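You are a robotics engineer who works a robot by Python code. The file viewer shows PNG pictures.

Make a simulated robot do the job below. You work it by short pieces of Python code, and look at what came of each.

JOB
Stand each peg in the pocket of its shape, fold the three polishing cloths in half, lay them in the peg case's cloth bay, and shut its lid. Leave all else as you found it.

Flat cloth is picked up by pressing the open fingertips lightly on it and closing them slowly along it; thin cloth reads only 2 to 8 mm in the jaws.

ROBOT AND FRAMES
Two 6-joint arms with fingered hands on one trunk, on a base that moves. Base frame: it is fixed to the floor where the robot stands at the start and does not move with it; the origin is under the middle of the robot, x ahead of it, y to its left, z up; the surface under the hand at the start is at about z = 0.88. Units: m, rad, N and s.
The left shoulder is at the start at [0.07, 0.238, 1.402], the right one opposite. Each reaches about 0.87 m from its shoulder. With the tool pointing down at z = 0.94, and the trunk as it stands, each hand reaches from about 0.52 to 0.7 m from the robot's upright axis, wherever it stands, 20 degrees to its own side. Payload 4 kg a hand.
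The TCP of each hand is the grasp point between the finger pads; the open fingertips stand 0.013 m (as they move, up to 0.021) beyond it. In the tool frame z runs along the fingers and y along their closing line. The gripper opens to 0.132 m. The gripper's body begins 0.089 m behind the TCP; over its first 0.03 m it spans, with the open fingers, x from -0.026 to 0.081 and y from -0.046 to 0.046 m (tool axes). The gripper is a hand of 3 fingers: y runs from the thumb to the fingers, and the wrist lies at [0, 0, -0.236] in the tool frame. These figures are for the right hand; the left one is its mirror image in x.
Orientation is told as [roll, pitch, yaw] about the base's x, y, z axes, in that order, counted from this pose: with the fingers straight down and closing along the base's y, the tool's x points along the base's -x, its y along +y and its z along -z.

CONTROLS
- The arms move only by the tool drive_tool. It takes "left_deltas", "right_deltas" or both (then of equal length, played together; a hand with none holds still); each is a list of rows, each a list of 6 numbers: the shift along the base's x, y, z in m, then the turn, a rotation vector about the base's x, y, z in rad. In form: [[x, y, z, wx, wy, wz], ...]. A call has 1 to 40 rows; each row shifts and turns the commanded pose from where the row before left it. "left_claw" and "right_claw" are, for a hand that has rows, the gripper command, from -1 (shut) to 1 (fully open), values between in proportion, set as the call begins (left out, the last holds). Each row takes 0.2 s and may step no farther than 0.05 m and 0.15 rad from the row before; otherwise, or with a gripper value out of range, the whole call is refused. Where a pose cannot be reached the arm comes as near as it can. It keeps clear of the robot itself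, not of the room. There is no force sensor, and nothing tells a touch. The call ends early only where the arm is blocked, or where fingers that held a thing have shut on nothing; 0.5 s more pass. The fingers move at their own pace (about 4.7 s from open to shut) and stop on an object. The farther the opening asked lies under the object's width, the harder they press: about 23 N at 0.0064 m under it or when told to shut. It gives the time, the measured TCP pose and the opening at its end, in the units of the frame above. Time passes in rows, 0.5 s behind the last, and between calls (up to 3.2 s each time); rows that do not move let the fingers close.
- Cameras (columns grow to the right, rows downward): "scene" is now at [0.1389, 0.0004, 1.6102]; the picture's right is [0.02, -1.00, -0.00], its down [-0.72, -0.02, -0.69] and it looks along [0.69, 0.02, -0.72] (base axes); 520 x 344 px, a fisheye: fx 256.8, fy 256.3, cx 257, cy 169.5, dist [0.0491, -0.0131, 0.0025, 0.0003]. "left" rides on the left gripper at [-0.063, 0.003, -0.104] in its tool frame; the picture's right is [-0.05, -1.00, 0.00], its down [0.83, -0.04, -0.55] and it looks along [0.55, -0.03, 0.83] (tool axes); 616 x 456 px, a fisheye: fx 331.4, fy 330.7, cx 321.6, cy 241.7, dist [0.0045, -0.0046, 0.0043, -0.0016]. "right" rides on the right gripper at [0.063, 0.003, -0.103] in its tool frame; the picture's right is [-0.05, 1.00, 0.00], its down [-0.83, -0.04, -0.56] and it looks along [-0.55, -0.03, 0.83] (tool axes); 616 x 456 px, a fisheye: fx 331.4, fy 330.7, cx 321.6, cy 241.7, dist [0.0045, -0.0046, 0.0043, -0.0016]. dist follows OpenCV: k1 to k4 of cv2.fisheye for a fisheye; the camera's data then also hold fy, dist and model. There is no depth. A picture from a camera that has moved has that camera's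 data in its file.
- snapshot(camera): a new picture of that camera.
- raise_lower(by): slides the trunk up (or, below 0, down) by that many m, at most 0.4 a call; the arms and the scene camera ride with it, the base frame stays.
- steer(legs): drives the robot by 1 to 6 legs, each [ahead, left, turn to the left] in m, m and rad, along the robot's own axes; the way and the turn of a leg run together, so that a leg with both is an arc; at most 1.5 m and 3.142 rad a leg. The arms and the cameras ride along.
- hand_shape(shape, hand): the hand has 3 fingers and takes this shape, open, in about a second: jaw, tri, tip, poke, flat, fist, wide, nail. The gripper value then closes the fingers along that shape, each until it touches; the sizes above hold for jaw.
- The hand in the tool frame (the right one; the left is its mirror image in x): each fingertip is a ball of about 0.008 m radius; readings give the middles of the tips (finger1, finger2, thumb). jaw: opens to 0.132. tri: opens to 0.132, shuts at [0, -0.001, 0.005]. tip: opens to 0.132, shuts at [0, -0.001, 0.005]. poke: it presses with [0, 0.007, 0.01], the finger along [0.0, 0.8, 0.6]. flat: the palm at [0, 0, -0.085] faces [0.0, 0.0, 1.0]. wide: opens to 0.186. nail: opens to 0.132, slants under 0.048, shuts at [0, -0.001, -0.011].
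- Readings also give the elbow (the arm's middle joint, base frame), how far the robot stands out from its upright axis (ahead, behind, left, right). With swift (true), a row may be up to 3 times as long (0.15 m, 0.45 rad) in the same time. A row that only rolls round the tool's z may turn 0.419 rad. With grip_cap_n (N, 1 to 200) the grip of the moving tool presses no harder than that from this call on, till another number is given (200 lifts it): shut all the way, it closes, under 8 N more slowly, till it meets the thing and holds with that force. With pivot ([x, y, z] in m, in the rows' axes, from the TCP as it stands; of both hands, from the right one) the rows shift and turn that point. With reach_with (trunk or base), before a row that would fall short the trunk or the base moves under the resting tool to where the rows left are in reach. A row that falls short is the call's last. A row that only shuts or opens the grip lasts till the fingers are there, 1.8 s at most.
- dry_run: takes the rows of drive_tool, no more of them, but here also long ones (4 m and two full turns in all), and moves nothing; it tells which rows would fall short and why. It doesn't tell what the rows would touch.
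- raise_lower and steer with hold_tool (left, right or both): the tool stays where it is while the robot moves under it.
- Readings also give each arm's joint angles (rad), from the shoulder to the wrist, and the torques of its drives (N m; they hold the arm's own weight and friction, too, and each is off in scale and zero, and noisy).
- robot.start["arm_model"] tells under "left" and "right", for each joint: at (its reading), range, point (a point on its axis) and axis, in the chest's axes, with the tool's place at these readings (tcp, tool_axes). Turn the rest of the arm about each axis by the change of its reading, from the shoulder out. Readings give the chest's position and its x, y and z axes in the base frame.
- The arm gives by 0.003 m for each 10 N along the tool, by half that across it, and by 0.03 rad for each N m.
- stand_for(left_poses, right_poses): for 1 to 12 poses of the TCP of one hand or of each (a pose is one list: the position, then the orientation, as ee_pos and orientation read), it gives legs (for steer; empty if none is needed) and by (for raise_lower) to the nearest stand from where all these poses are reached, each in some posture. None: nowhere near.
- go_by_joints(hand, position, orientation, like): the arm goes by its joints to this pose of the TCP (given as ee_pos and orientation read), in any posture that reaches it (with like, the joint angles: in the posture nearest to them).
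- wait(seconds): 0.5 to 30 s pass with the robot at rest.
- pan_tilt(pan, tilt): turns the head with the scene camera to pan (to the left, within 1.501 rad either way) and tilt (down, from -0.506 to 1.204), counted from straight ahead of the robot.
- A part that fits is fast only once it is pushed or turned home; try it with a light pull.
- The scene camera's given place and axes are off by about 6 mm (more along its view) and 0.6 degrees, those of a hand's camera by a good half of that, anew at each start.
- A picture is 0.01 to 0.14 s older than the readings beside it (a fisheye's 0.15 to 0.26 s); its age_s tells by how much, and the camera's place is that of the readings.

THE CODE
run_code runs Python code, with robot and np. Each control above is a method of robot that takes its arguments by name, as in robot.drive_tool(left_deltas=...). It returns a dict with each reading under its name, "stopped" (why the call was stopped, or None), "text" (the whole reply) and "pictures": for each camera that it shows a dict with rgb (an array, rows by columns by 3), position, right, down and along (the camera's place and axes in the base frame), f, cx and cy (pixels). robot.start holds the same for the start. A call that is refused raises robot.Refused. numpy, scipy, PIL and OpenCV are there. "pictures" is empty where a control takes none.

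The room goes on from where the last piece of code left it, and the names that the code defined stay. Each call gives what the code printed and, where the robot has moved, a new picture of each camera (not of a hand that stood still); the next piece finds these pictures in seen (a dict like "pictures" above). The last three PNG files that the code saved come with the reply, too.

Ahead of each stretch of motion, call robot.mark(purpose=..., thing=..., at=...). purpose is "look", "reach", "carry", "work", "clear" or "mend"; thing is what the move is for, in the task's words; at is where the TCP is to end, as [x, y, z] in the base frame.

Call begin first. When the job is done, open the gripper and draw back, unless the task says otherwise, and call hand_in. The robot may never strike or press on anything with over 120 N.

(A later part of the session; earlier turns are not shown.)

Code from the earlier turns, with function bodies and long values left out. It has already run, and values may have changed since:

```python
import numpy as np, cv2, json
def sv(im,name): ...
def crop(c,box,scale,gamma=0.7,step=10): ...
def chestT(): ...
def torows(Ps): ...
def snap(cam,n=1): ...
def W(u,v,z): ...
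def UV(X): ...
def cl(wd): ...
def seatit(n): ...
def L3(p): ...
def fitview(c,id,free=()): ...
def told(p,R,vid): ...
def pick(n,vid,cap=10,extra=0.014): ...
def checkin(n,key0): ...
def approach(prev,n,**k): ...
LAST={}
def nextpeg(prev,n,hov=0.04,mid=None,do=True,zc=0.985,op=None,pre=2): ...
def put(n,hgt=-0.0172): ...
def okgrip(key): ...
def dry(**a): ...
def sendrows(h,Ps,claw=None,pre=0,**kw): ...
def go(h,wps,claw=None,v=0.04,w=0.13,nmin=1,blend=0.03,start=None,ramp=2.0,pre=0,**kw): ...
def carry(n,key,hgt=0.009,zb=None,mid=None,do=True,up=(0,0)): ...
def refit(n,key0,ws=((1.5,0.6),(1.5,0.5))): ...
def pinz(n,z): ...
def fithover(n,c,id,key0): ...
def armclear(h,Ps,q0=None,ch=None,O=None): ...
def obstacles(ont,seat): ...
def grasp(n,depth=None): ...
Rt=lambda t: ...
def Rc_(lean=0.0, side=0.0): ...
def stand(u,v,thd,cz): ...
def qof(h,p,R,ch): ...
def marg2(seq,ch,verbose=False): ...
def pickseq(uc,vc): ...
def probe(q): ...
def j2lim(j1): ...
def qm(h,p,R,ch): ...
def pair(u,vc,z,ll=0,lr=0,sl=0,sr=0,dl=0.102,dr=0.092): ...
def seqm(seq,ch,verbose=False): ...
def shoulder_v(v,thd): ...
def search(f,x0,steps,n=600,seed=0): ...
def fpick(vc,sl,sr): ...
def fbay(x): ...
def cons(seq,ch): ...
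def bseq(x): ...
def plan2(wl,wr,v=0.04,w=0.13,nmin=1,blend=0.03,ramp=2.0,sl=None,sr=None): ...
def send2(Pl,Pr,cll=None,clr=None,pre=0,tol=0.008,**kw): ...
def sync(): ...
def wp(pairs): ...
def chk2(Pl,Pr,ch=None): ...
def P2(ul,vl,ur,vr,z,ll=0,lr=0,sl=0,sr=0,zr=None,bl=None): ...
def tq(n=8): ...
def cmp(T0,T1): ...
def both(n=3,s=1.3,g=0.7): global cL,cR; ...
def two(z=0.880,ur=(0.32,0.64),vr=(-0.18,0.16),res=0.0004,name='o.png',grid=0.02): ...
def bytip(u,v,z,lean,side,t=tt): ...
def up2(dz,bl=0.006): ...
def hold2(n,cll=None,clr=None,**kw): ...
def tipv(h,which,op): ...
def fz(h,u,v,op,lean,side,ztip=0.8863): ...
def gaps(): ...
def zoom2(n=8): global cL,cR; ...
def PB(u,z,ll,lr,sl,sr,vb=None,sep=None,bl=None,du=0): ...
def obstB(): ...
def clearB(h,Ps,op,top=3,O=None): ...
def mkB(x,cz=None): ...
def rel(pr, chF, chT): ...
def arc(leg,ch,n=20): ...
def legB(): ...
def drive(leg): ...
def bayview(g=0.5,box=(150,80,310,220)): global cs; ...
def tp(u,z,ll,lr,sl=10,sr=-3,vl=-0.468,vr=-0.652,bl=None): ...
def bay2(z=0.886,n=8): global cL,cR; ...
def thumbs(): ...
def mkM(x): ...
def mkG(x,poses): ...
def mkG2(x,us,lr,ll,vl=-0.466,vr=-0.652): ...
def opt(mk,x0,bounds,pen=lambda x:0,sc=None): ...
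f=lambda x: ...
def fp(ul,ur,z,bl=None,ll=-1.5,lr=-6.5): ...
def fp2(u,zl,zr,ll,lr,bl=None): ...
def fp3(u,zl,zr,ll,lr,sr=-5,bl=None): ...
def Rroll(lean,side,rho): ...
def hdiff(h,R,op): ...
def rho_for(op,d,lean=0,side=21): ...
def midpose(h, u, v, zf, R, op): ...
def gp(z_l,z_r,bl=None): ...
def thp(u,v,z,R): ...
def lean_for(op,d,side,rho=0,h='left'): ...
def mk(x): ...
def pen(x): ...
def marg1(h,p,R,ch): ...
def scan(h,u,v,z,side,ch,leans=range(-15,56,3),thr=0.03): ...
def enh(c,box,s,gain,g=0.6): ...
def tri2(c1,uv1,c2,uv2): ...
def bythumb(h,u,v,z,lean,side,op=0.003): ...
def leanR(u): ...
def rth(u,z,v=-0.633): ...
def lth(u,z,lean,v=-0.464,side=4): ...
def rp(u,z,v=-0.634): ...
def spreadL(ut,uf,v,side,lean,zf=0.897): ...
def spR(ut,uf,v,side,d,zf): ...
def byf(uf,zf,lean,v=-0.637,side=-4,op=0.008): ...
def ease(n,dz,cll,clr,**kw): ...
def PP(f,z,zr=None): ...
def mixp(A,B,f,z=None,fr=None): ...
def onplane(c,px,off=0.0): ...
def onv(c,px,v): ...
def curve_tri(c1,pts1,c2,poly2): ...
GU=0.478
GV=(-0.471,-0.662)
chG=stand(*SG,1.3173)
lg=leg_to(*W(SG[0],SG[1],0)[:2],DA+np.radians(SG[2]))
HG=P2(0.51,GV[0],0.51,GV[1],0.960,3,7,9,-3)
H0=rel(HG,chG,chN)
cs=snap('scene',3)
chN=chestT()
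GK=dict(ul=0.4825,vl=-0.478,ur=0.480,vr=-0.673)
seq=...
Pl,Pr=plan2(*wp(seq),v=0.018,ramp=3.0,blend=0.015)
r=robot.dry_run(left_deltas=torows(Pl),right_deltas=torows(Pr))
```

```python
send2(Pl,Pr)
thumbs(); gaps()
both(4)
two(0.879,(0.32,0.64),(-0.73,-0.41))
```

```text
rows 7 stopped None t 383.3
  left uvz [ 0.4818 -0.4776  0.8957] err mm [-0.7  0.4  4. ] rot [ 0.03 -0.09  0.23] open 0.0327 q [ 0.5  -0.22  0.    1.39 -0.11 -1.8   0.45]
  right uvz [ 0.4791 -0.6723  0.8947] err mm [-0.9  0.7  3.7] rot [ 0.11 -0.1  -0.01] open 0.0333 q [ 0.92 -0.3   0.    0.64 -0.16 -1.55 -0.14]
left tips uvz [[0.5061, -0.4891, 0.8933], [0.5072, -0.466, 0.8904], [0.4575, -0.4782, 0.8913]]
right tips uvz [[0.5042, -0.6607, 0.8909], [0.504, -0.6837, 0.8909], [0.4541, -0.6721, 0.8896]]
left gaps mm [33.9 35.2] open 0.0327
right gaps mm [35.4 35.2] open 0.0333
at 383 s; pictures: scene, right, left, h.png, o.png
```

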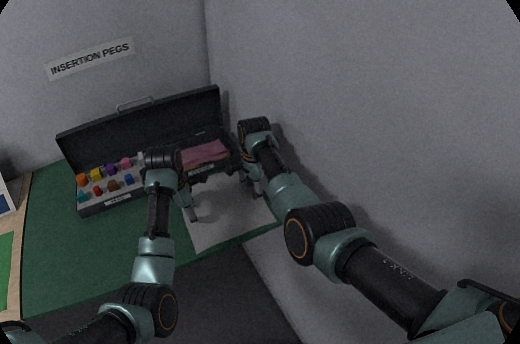

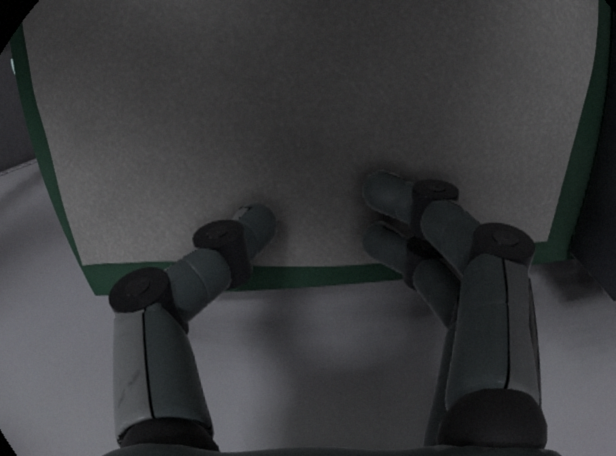

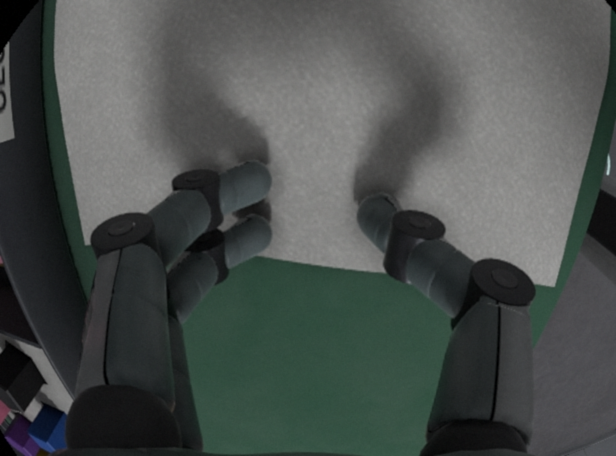

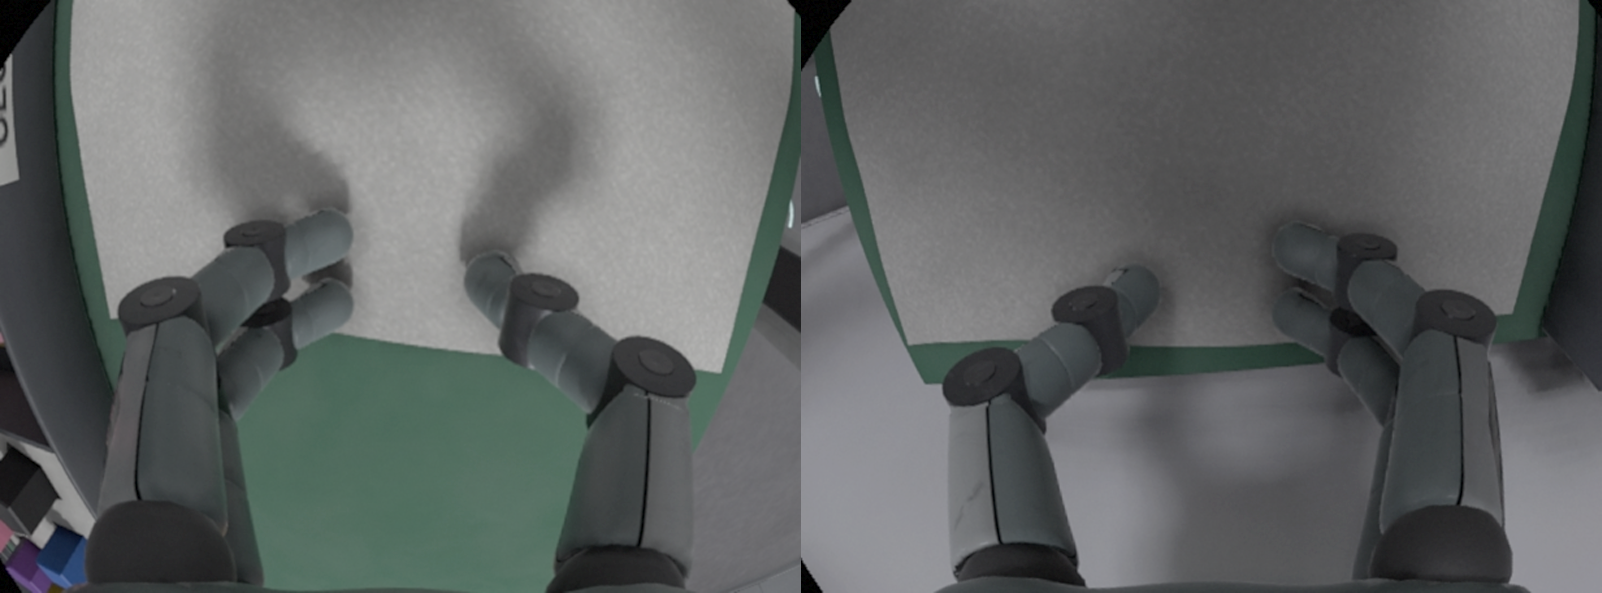

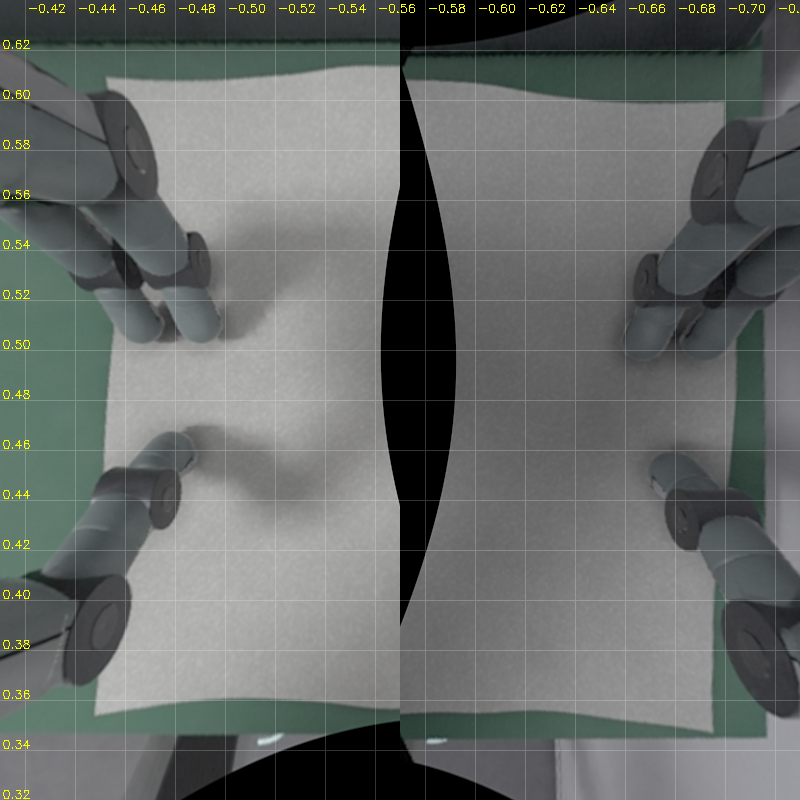

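```python
robot.mark(purpose='work',thing='grey polishing cloth (pinch its midline)',at=[float(x) for x in LAST['right'][0]])
ease(4,0.0005,cl(0.022),cl(0.022),grip_cap_n=7)
thumbs(); gaps()
both(4)
two(0.879,(0.32,0.64),(-0.73,-0.41))
```

```text
rows 4 stopped None t 385.0
  left uvz [ 0.482  -0.4781  0.8946] err mm [-0.5 -0.1  2.4] rot [ 0.05 -0.2   0.24] open 0.0185 q [ 0.5  -0.22  0.    1.39 -0.12 -1.8   0.45]
  right uvz [ 0.4803 -0.6727  0.8935] err mm [0.3 0.3 2. ] rot [ 0.12 -0.16 -0.01] open 0.0234 q [ 0.92 -0.3   0.    0.64 -0.16 -1.55 -0.14]
left tips uvz [[0.4968, -0.4902, 0.892], [0.4973, -0.4665, 0.8901], [0.4665, -0.4788, 0.8901]]
right tips uvz [[0.5, -0.6599, 0.8901], [0.4997, -0.684, 0.889], [0.4612, -0.6725, 0.8899]]
left gaps mm [16.4 17.2] open 0.0185
right gaps mm [24.8 24.2] open 0.0234
at 385 s; pictures: scene, right, left, h.png, o.png
```

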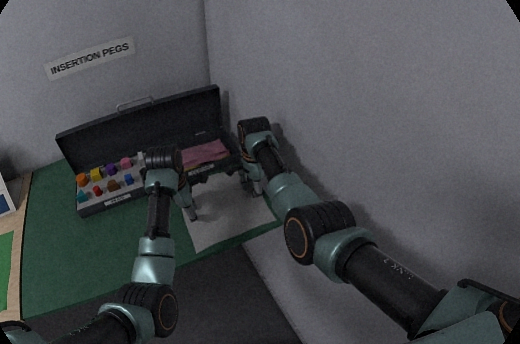

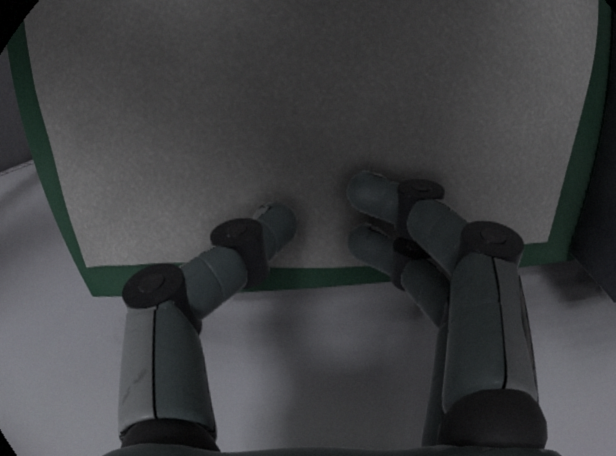

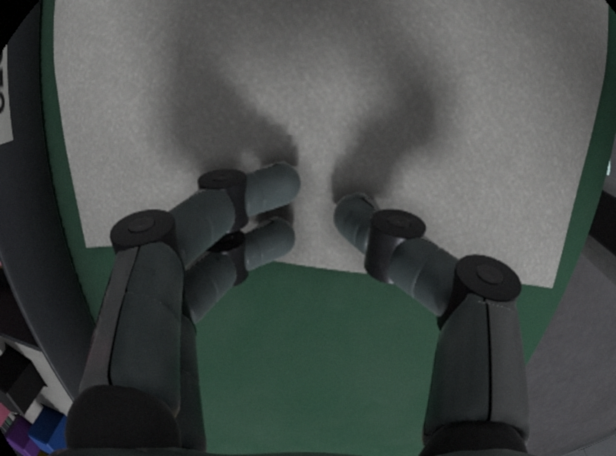

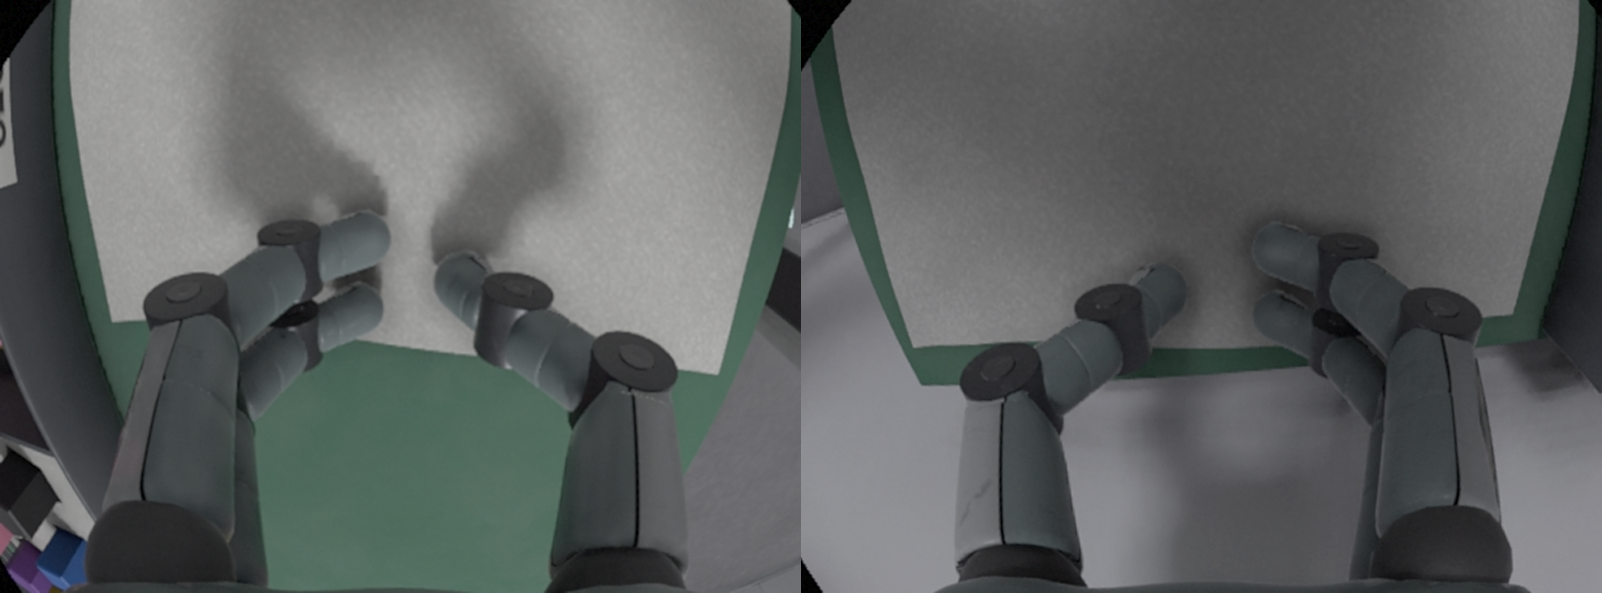

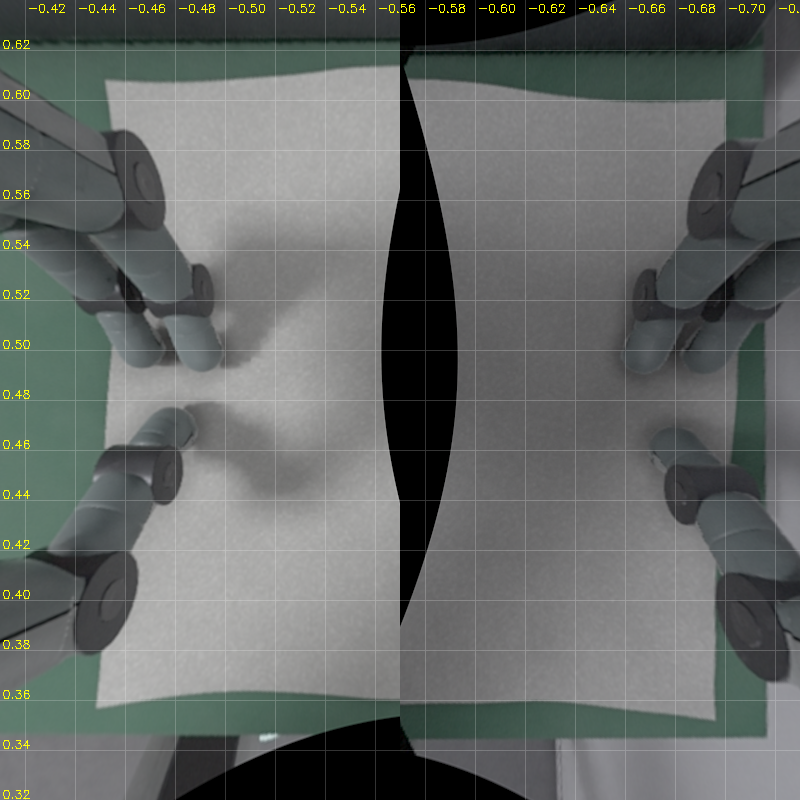

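```python
robot.mark(purpose='mend',thing='grey polishing cloth (the fingertips slid on it)',at=[float(x) for x in LAST['right'][0]+np.array([0,0,-0.0016])])
dl=[0,0.005,0.007,0.007,0.007,0.007,0.007]
dr=[0,-0.0012,-0.0017,-0.0017,-0.0017,-0.0017,-0.0017]
L0=LAST['left']; R0_=LAST['right']
mk=lambda P,d:[(P[0]+np.array([0,0,x]),P[1]) for x in d]
send2(mk(L0,dl[:3]),mk(R0_,dr[:3]))
send2(mk(L0,dl[2:]),mk(R0_,dr[2:]),cl(0.036),cl(0.012),grip_cap_n=9)
thumbs(); gaps()
both(4)
two(0.879,(0.32,0.64),(-0.73,-0.41))
```

```text
rows 2 stopped None t 385.9
  left uvz [ 0.4815 -0.4771  0.9   ] err mm [-1.   0.9  0.8] rot [ 0.05 -0.2   0.24] open 0.0191 q [ 0.5  -0.22  0.    1.41 -0.12 -1.81  0.45]
  right uvz [ 0.4807 -0.6727  0.8944] err mm [0.7 0.3 4.6] rot [ 0.01 -0.18 -0.01] open 0.0205 q [ 0.92 -0.3   0.    0.64 -0.16 -1.55 -0.14]
rows 4 stopped None t 387.6
  left uvz [ 0.4824 -0.4778  0.8995] err mm [-0.1  0.2  0.3] rot [ 0.05 -0.2   0.24] open 0.035 q [ 0.5  -0.22  0.    1.4  -0.12 -1.81  0.45]
  right uvz [ 0.481  -0.6728  0.8924] err mm [1.  0.2 2.6] rot [-0.02 -0.3  -0.02] open 0.0106 q [ 0.92 -0.3   0.    0.65 -0.16 -1.54 -0.14]
left tips uvz [[0.5084, -0.4901, 0.8956], [0.5086, -0.4668, 0.8947], [0.455, -0.4781, 0.8944]]
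right tips uvz [[0.4914, -0.6611, 0.8887], [0.4925, -0.6843, 0.8887], [0.4708, -0.6729, 0.8898]]
left gaps mm [38.8 38.8] open 0.035
right gaps mm [7.7 8.6] open 0.0106
at 388 s; pictures: scene, right, left, h.png, o.png
```

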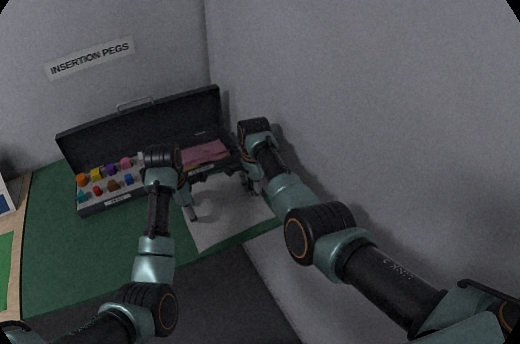

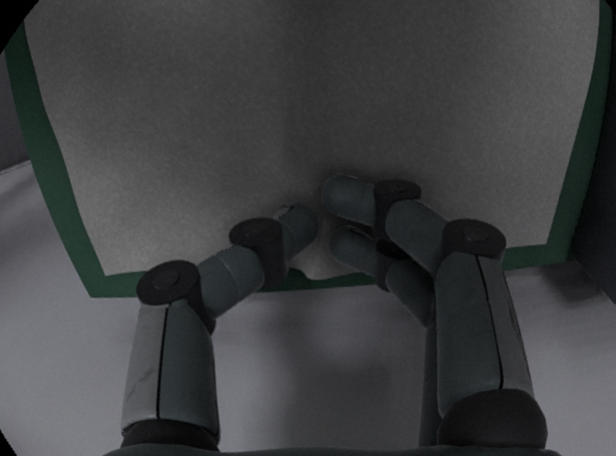

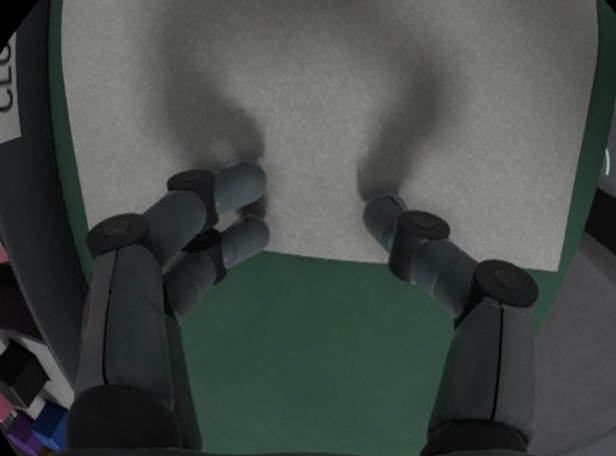

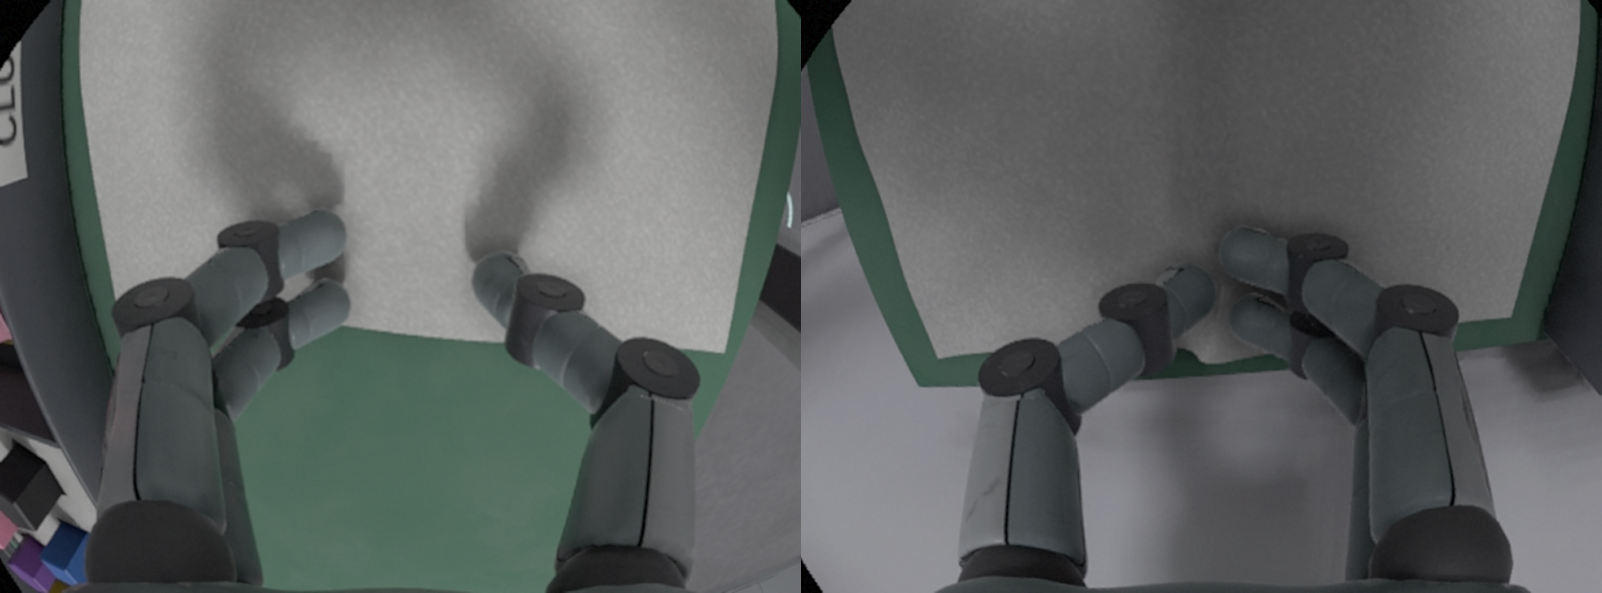

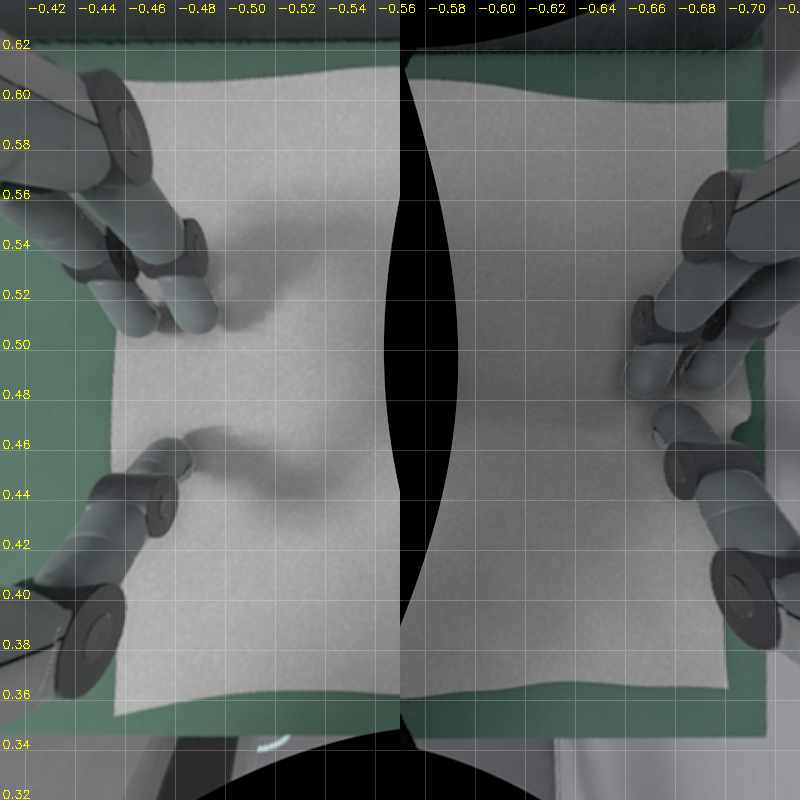

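```python
def PR(u,v,z,l,s): return (W(u,v,z),Rc_(l,s))
for l in (1.2,1.6,2.0):
    Pr=[LAST['right'],PR(0.480,-0.673,0.896,2,-1),PR(0.482,-0.673,0.901,l,-1),PR(0.486,-0.673,0.901,l,-1),PR(0.486,-0.673,0.8902,l,-1)]
    r=robot.dry_run(right_deltas=torows(Pr)); print(l,r['text'][:200].split('\n')[0], round(float(marg1('right',*Pr[-1],chN)),3))
```

```text
1.2 every row is in reach -0.002
1.6 every row is in reach 0.004
2.0 every row is in reach 0.01
at 388 s; pictures: scene
```

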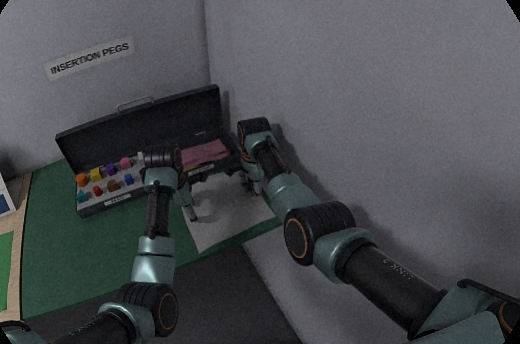

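```python
robot.mark(purpose='mend',thing='grey polishing cloth (fresh stroke around the hump)',at=[float(x) for x in W(0.486,-0.673,0.8902)])
Pr=[LAST['right'],PR(0.480,-0.673,0.8955,2,-1),PR(0.4805,-0.673,0.900,1.8,-1)]
send2([LAST['left']]*3,Pr)
Pr=[LAST['right'],PR(0.481,-0.673,0.901,1.6,-1),PR(0.483,-0.673,0.901,1.4,-1),PR(0.485,-0.673,0.9005,1.3,-1),PR(0.486,-0.673,0.900,1.3,-1)]
send2([LAST['left']]*5,Pr,None,cl(0.036))
thumbs(); gaps()
both(4)
two(0.879,(0.32,0.64),(-0.73,-0.41))
```

```text
rows 2 stopped None t 388.6
  left uvz [ 0.4823 -0.478   0.8994] err mm [-0.2  0.   0.2] rot [ 0.05 -0.2   0.24] open 0.035 q [ 0.5  -0.22  0.    1.41 -0.12 -1.81  0.45]
  right uvz [ 0.4801 -0.6727  0.9001] err mm [-0.4  0.3  0.1] rot [ 0.04 -0.32 -0.02] open 0.0109 q [ 0.91 -0.3   0.    0.68 -0.16 -1.58 -0.14]
rows 4 stopped None t 390.4
  left uvz [ 0.4824 -0.4779  0.8992] err mm [-0.1  0.1  0. ] rot [ 0.16 -0.18  0.24] open 0.035 q [ 0.5  -0.22  0.    1.41 -0.12 -1.81  0.45]
  right uvz [ 0.4855 -0.6734  0.8999] err mm [-0.5 -0.4 -0.1] rot [-0.21  0.06 -0.01] open 0.0347 q [ 0.98 -0.3   0.    0.56 -0.15 -1.54 -0.12]
left tips uvz [[0.5085, -0.4902, 0.8953], [0.5087, -0.4669, 0.8944], [0.4551, -0.4782, 0.8941]]
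right tips uvz [[0.5119, -0.6613, 0.8945], [0.512, -0.6853, 0.8952], [0.4584, -0.6726, 0.8949]]
left gaps mm [38.8 38.8] open 0.035
right gaps mm [38.7 39.1] open 0.0347
at 390 s; pictures: scene, right, h.png, o.png
```

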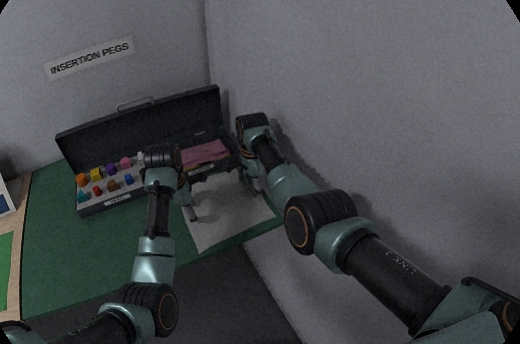

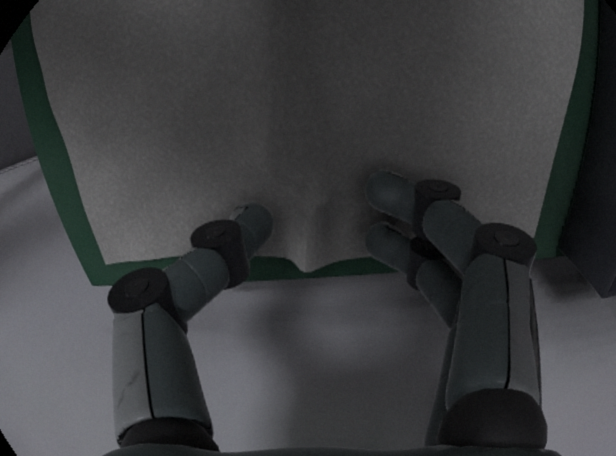

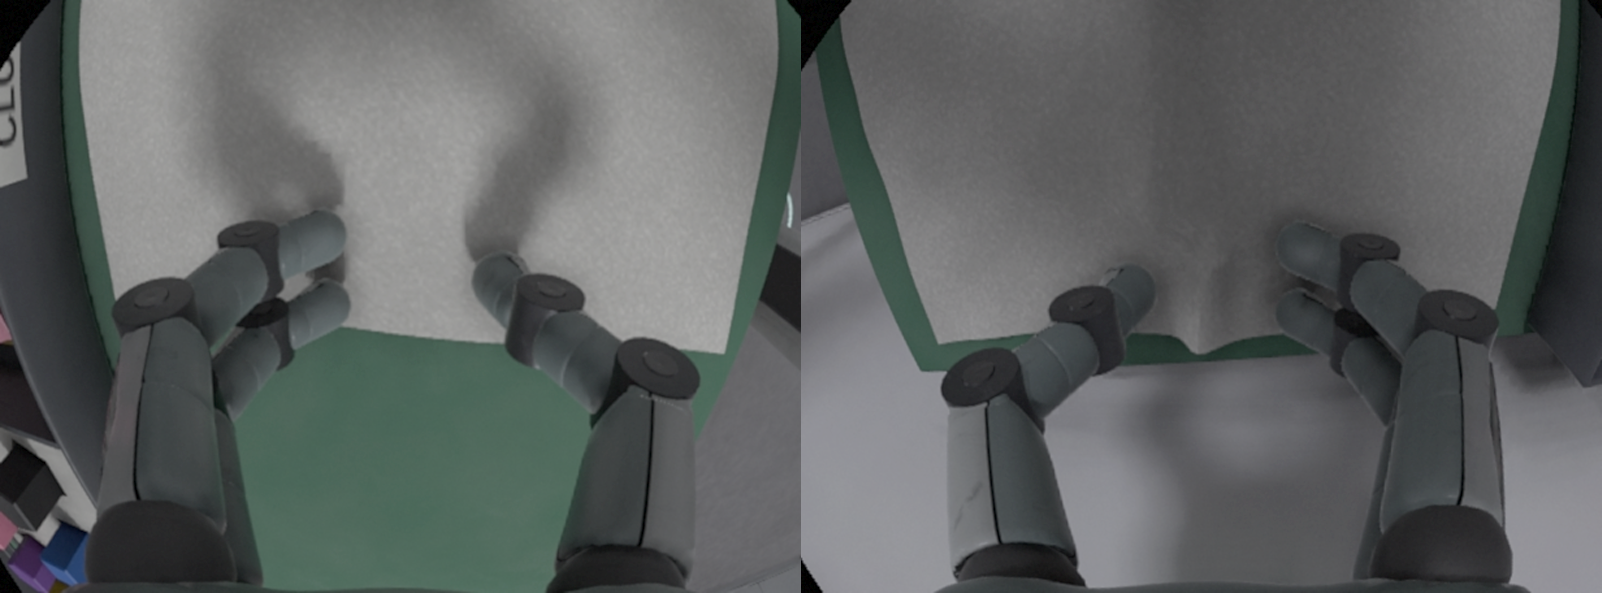

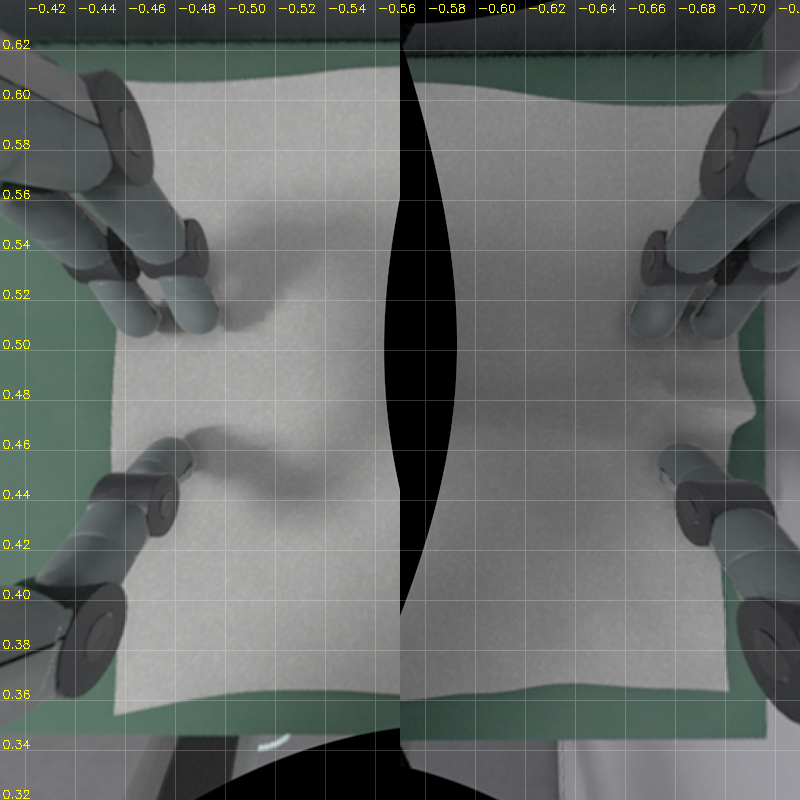

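```python
Pr=[LAST['right'],PR(0.485,-0.673,0.8955,1.3,-1),PR(0.4845,-0.673,0.8902,1.3,-1)]
send2([LAST['left']]*3,Pr)
hold2(4,None,cl(0.018),grip_cap_n=8)
thumbs(); gaps()
both(4)
two(0.879,(0.32,0.64),(-0.73,-0.41))
```

```text
rows 2 stopped None t 391.4
  left uvz [ 0.4821 -0.4777  0.8995] err mm [-0.4  0.3  0.3] rot [ 0.05 -0.2   0.24] open 0.035 q [ 0.5  -0.22  0.    1.4  -0.12 -1.81  0.45]
  right uvz [ 0.4842 -0.6728  0.8937] err mm [-0.3  0.2  3.5] rot [-0.3  -0.08 -0.01] open 0.0356 q [ 0.98 -0.3   0.    0.53 -0.15 -1.51 -0.12]
rows 4 stopped None t 393.4
  left uvz [ 0.4822 -0.4777  0.8995] err mm [-0.3  0.3  0.3] rot [ 0.05 -0.2   0.24] open 0.035 q [ 0.5  -0.22  0.    1.4  -0.12 -1.81  0.45]
  right uvz [ 0.4855 -0.6728  0.8932] err mm [1.  0.2 3. ] rot [-0.36 -0.38 -0.02] open 0.0135 q [ 0.98 -0.3   0.    0.54 -0.15 -1.51 -0.12]
left tips uvz [[0.5082, -0.49, 0.8956], [0.5084, -0.4667, 0.8947], [0.4548, -0.4781, 0.8944]]
right tips uvz [[0.4962, -0.6608, 0.8889], [0.5015, -0.6851, 0.8885], [0.4714, -0.6733, 0.8895]]
left gaps mm [38.8 38.8] open 0.035
right gaps mm [11.8 16.4] open 0.0135
at 393 s; pictures: scene, right, h.png, o.png
```

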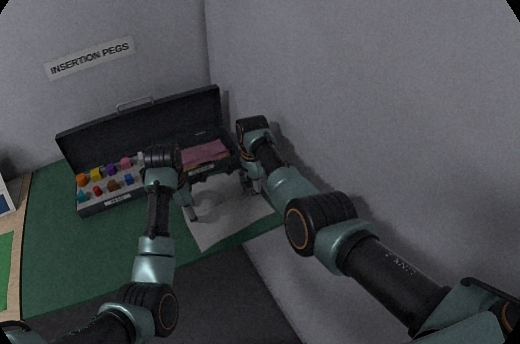

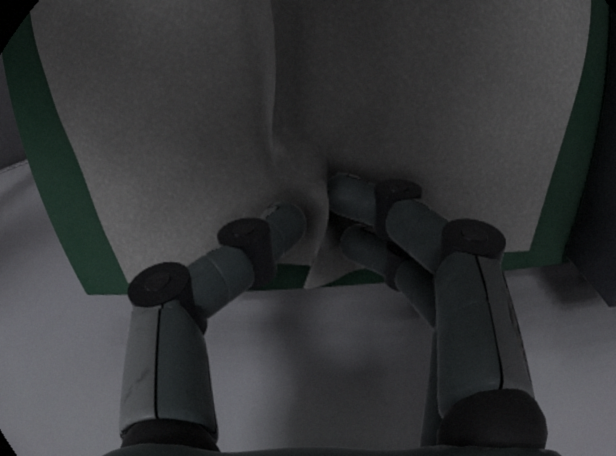

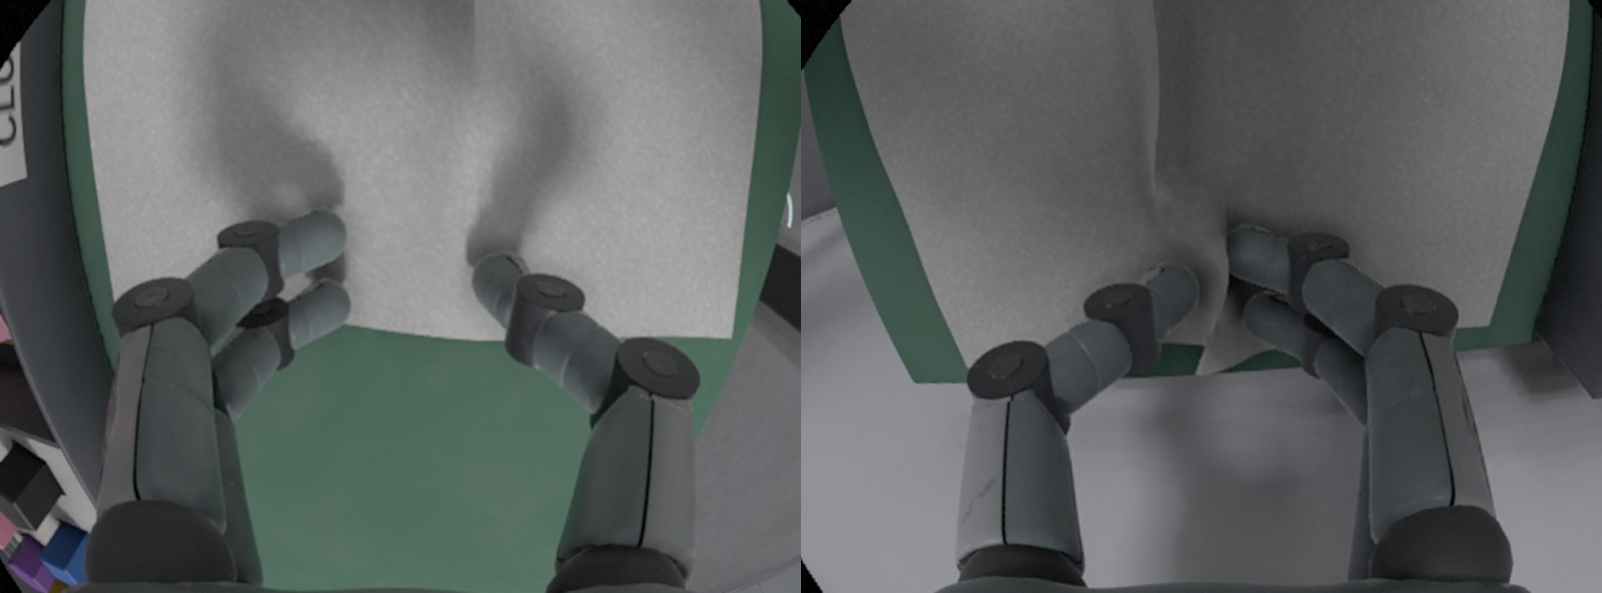

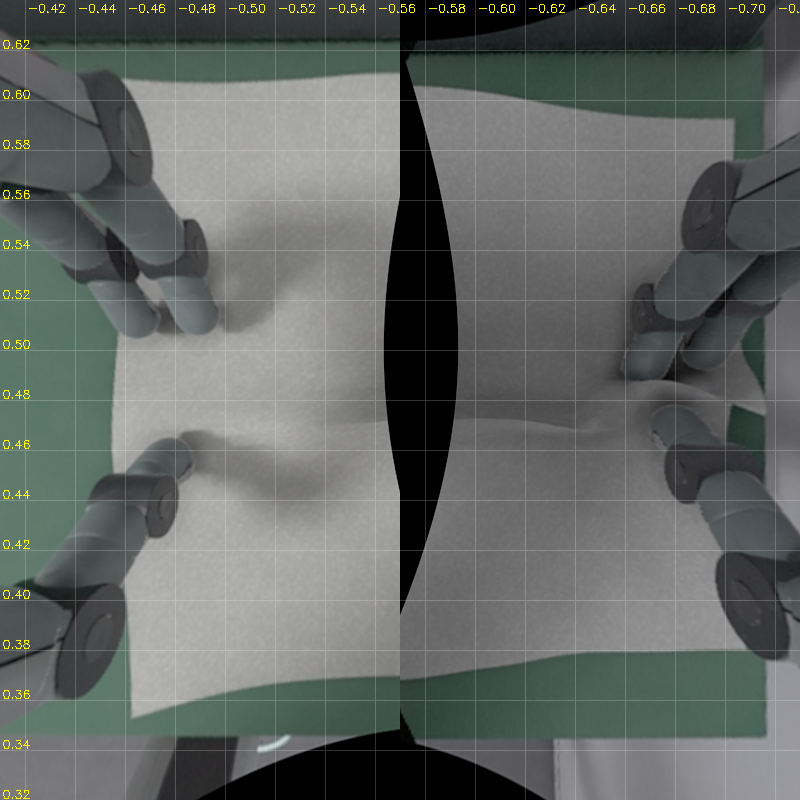

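```python
robot.mark(purpose='work',thing='grey polishing cloth (pinch its midline)',at=[float(x) for x in W(0.4825,-0.478,0.891)])
Pl=[LAST['left'],PR(0.4825,-0.478,0.8985,2.4,6.7),PR(0.4825,-0.478,0.897,2.2,6.4),PR(0.4825,-0.478,0.8911,2.2,6.4)]
send2(Pl,[LAST['right']]*4,cl(0.040),None)
thumbs(); gaps()
hold2(5,cl(0.020),None,grip_cap_n=8)
thumbs(); gaps()
both(4)
two(0.879,(0.32,0.64),(-0.73,-0.41))
```

```text
rows 3 stopped None t 394.5
  left uvz [ 0.4818 -0.478   0.8957] err mm [-0.7  0.   4.6] rot [-0.11 -0.12  0.23] open 0.0399 q [ 0.51 -0.22  0.    1.38 -0.12 -1.81  0.45]
  right uvz [ 0.4848 -0.6727  0.8934] err mm [0.3 0.3 3.2] rot [-0.34 -0.49 -0.02] open 0.0149 q [ 0.98 -0.3   0.    0.54 -0.15 -1.51 -0.12]
left tips uvz [[0.5103, -0.4908, 0.8922], [0.5102, -0.4667, 0.8908], [0.4529, -0.4796, 0.8905]]
right tips uvz [[0.4955, -0.6608, 0.8891], [0.5008, -0.6851, 0.8888], [0.4691, -0.6727, 0.8896]]
left gaps mm [42.5 42.8] open 0.0399
right gaps mm [13.  18.1] open 0.0149
rows 5 stopped None t 396.4
  left uvz [ 0.4829 -0.4781  0.8943] err mm [ 0.4 -0.1  3.2] rot [ 0.08 -0.48  0.27] open 0.0175 q [ 0.51 -0.22  0.    1.38 -0.12 -1.8   0.45]
  right uvz [ 0.4851 -0.6728  0.8934] err mm [0.6 0.2 3.2] rot [-0.36 -0.38 -0.02] open 0.0149 q [ 0.98 -0.3   0.    0.54 -0.15 -1.51 -0.12]
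left tips uvz [[0.4959, -0.4893, 0.8917], [0.4978, -0.4672, 0.8893], [0.4688, -0.4781, 0.8916]]
right tips uvz [[0.4958, -0.6608, 0.8891], [0.5011, -0.6851, 0.8887], [0.4694, -0.6727, 0.8897]]
left gaps mm [13.4 15. ] open 0.0175
right gaps mm [13.  18.1] open 0.0149
at 396 s; pictures: scene, left, h.png, o.png
```

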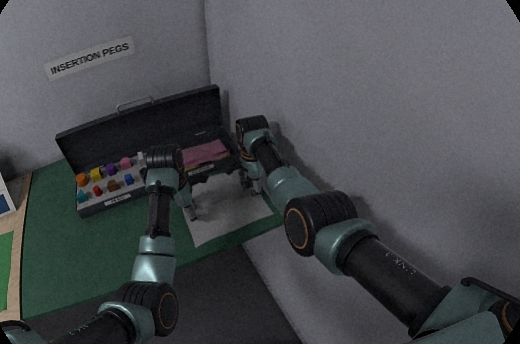

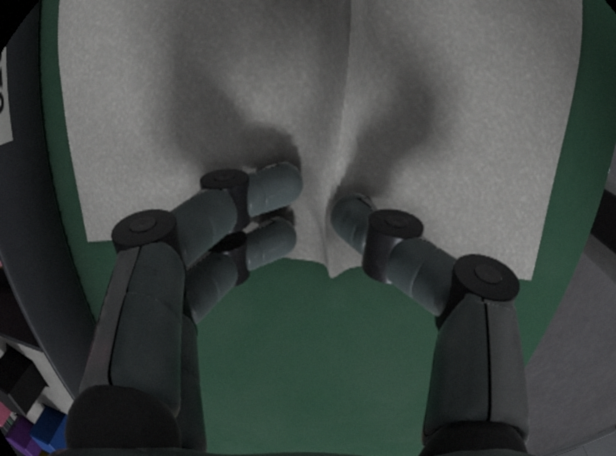

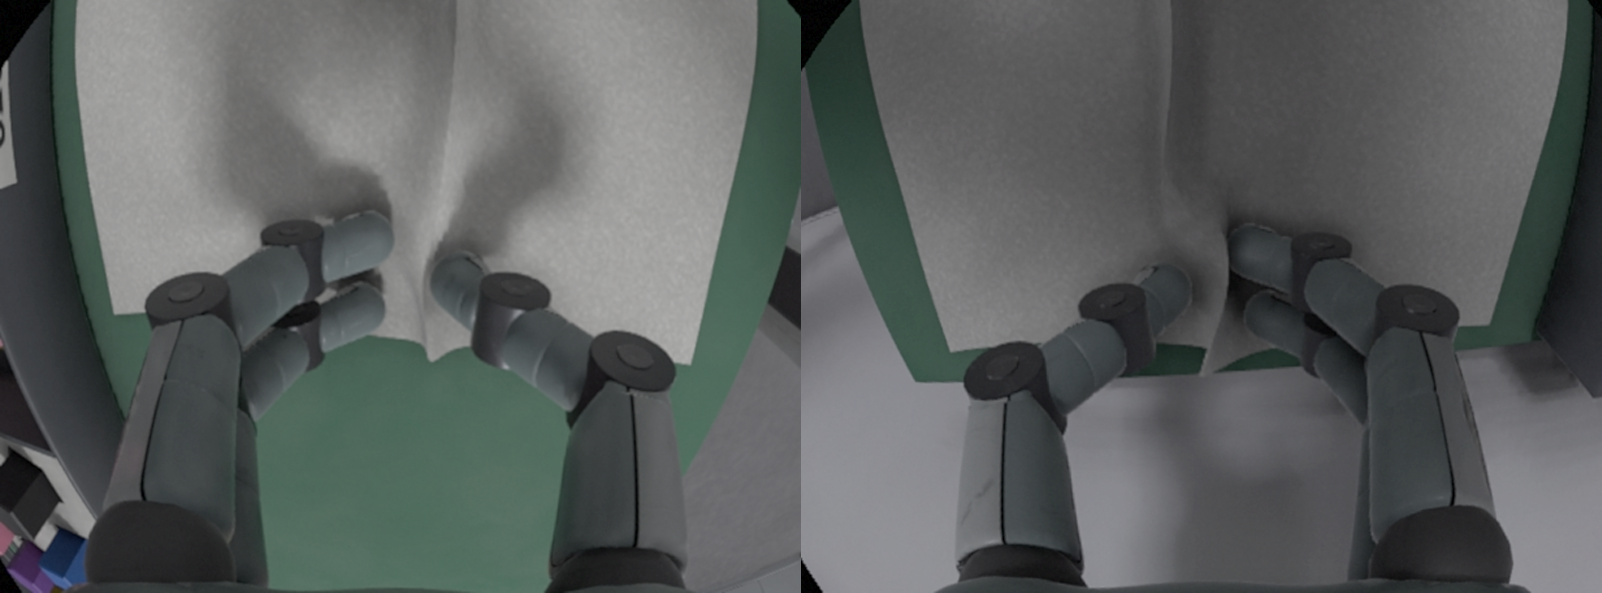

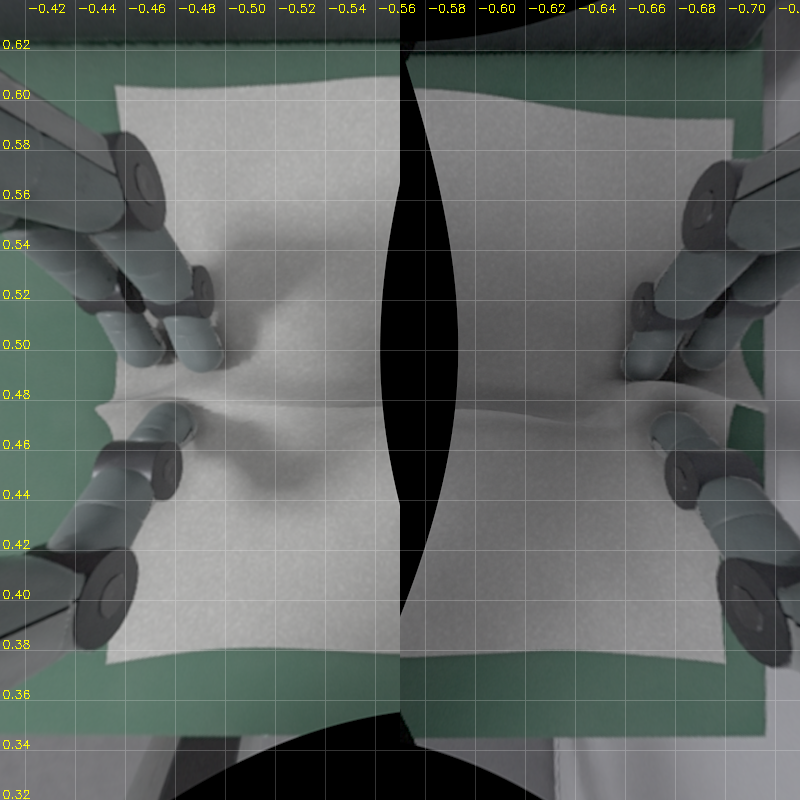

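```python
for l,s in ((0,2),(0,3),(-0.5,1.5),(-0.5,2.5)):
    print(l,s,round(float(marg1('left',*PR(0.4895,-0.478,0.892,l,s),chN)),3))
Pl=[LAST['left'],PR(0.4825,-0.478,0.8965,2.2,6.4),PR(0.483,-0.478,0.9005,1.6,5.5),PR(0.486,-0.478,0.901,0.5,3.5),PR(0.4895,-0.478,0.9005,-0.3,2),PR(0.4895,-0.478,0.891,-0.3,2)]
r=robot.dry_run(left_deltas=torows(Pl)); print(r['text'][:300])
```

```text
0 2 0.025
0 3 0.03
-0.5 1.5 0.028
-0.5 2.5 0.033
every row is in reach
left fingertips at the last pose, as now bent (base frame): [[0.589, -0.381, 0.888], [0.587, -0.357, 0.887], [0.56, -0.374, 0.89]]
at 396 s; pictures: scene
```

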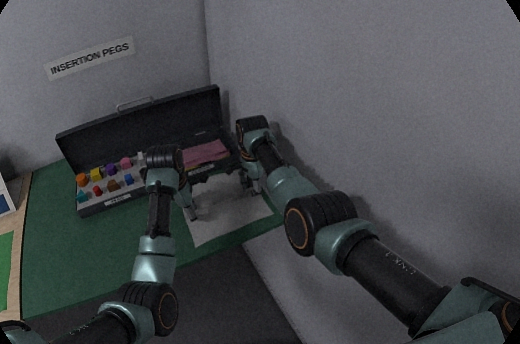

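```python
robot.mark(purpose='mend',thing='grey polishing cloth (even out the two halves at the left pinch)',at=[float(x) for x in W(0.4895,-0.478,0.891)])
Pl=[LAST['left'],PR(0.4825,-0.478,0.8965,2.2,6.4),PR(0.483,-0.478,0.9005,1.6,5.5)]
send2(Pl,[LAST['right']]*3)
Pl=[LAST['left'],PR(0.486,-0.478,0.901,0.6,3.5),PR(0.4888,-0.478,0.901,-0.2,1.7),PR(0.4895,-0.478,0.8975,-0.3,1.3),PR(0.4895,-0.478,0.8912,-0.3,1.3)]
send2(Pl,[LAST['right']]*5,cl(0.030),None)
thumbs(); gaps()
hold2(4,cl(0.016),None,grip_cap_n=8)
thumbs(); gaps()
both(4)
two(0.879,(0.32,0.64),(-0.73,-0.41))
```

```text
rows 2 stopped None t 397.3
  left uvz [ 0.482  -0.4781  0.9006] err mm [-1.  -0.1  0.1] rot [ 0.14 -0.09  0.29] open 0.0182 q [ 0.52 -0.23  0.    1.37 -0.14 -1.83  0.45]
  right uvz [ 0.4852 -0.6728  0.8934] err mm [0.7 0.2 3.2] rot [-0.36 -0.38 -0.02] open 0.0149 q [ 0.98 -0.3   0.    0.54 -0.15 -1.51 -0.12]
rows 4 stopped None t 398.6
  left uvz [ 0.4896 -0.4777  0.8951] err mm [0.1 0.3 3.9] rot [ 0.2 -0.5 -0. ] open 0.0304 q [ 0.6  -0.24  0.    1.24 -0.18 -1.83  0.46]
  right uvz [ 0.4848 -0.6727  0.8935] err mm [0.3 0.3 3.3] rot [-0.34 -0.49 -0.02] open 0.0149 q [ 0.98 -0.3   0.    0.54 -0.15 -1.51 -0.12]
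left tips uvz [[0.5129, -0.4892, 0.8903], [0.5127, -0.4658, 0.8897], [0.4651, -0.4779, 0.8908]]
right tips uvz [[0.4955, -0.6608, 0.8892], [0.5008, -0.6851, 0.8889], [0.4689, -0.6721, 0.89]]
left gaps mm [33.1 33.1] open 0.0304
right gaps mm [13.  18.5] open 0.0149
rows 4 stopped None t 400.5
  left uvz [ 0.4906 -0.4776  0.894 ] err mm [1.1 0.4 2.8] rot [-0.01 -0.31 -0.12] open 0.0142 q [ 0.6  -0.23  0.    1.24 -0.18 -1.83  0.46]
  right uvz [ 0.4852 -0.6728  0.8934] err mm [0.7 0.2 3.2] rot [-0.36 -0.38 -0.02] open 0.0149 q [ 0.98 -0.3   0.    0.54 -0.15 -1.51 -0.12]
left tips uvz [[0.5009, -0.4895, 0.8902], [0.5054, -0.4663, 0.8899], [0.4785, -0.4774, 0.8922]]
right tips uvz [[0.4959, -0.6608, 0.8891], [0.5012, -0.6851, 0.8887], [0.4692, -0.6723, 0.8891]]
left gaps mm [ 9.6 13.2] open 0.0142
right gaps mm [13.1 18.5] open 0.0149
at 401 s; pictures: scene, left, h.png, o.png
```

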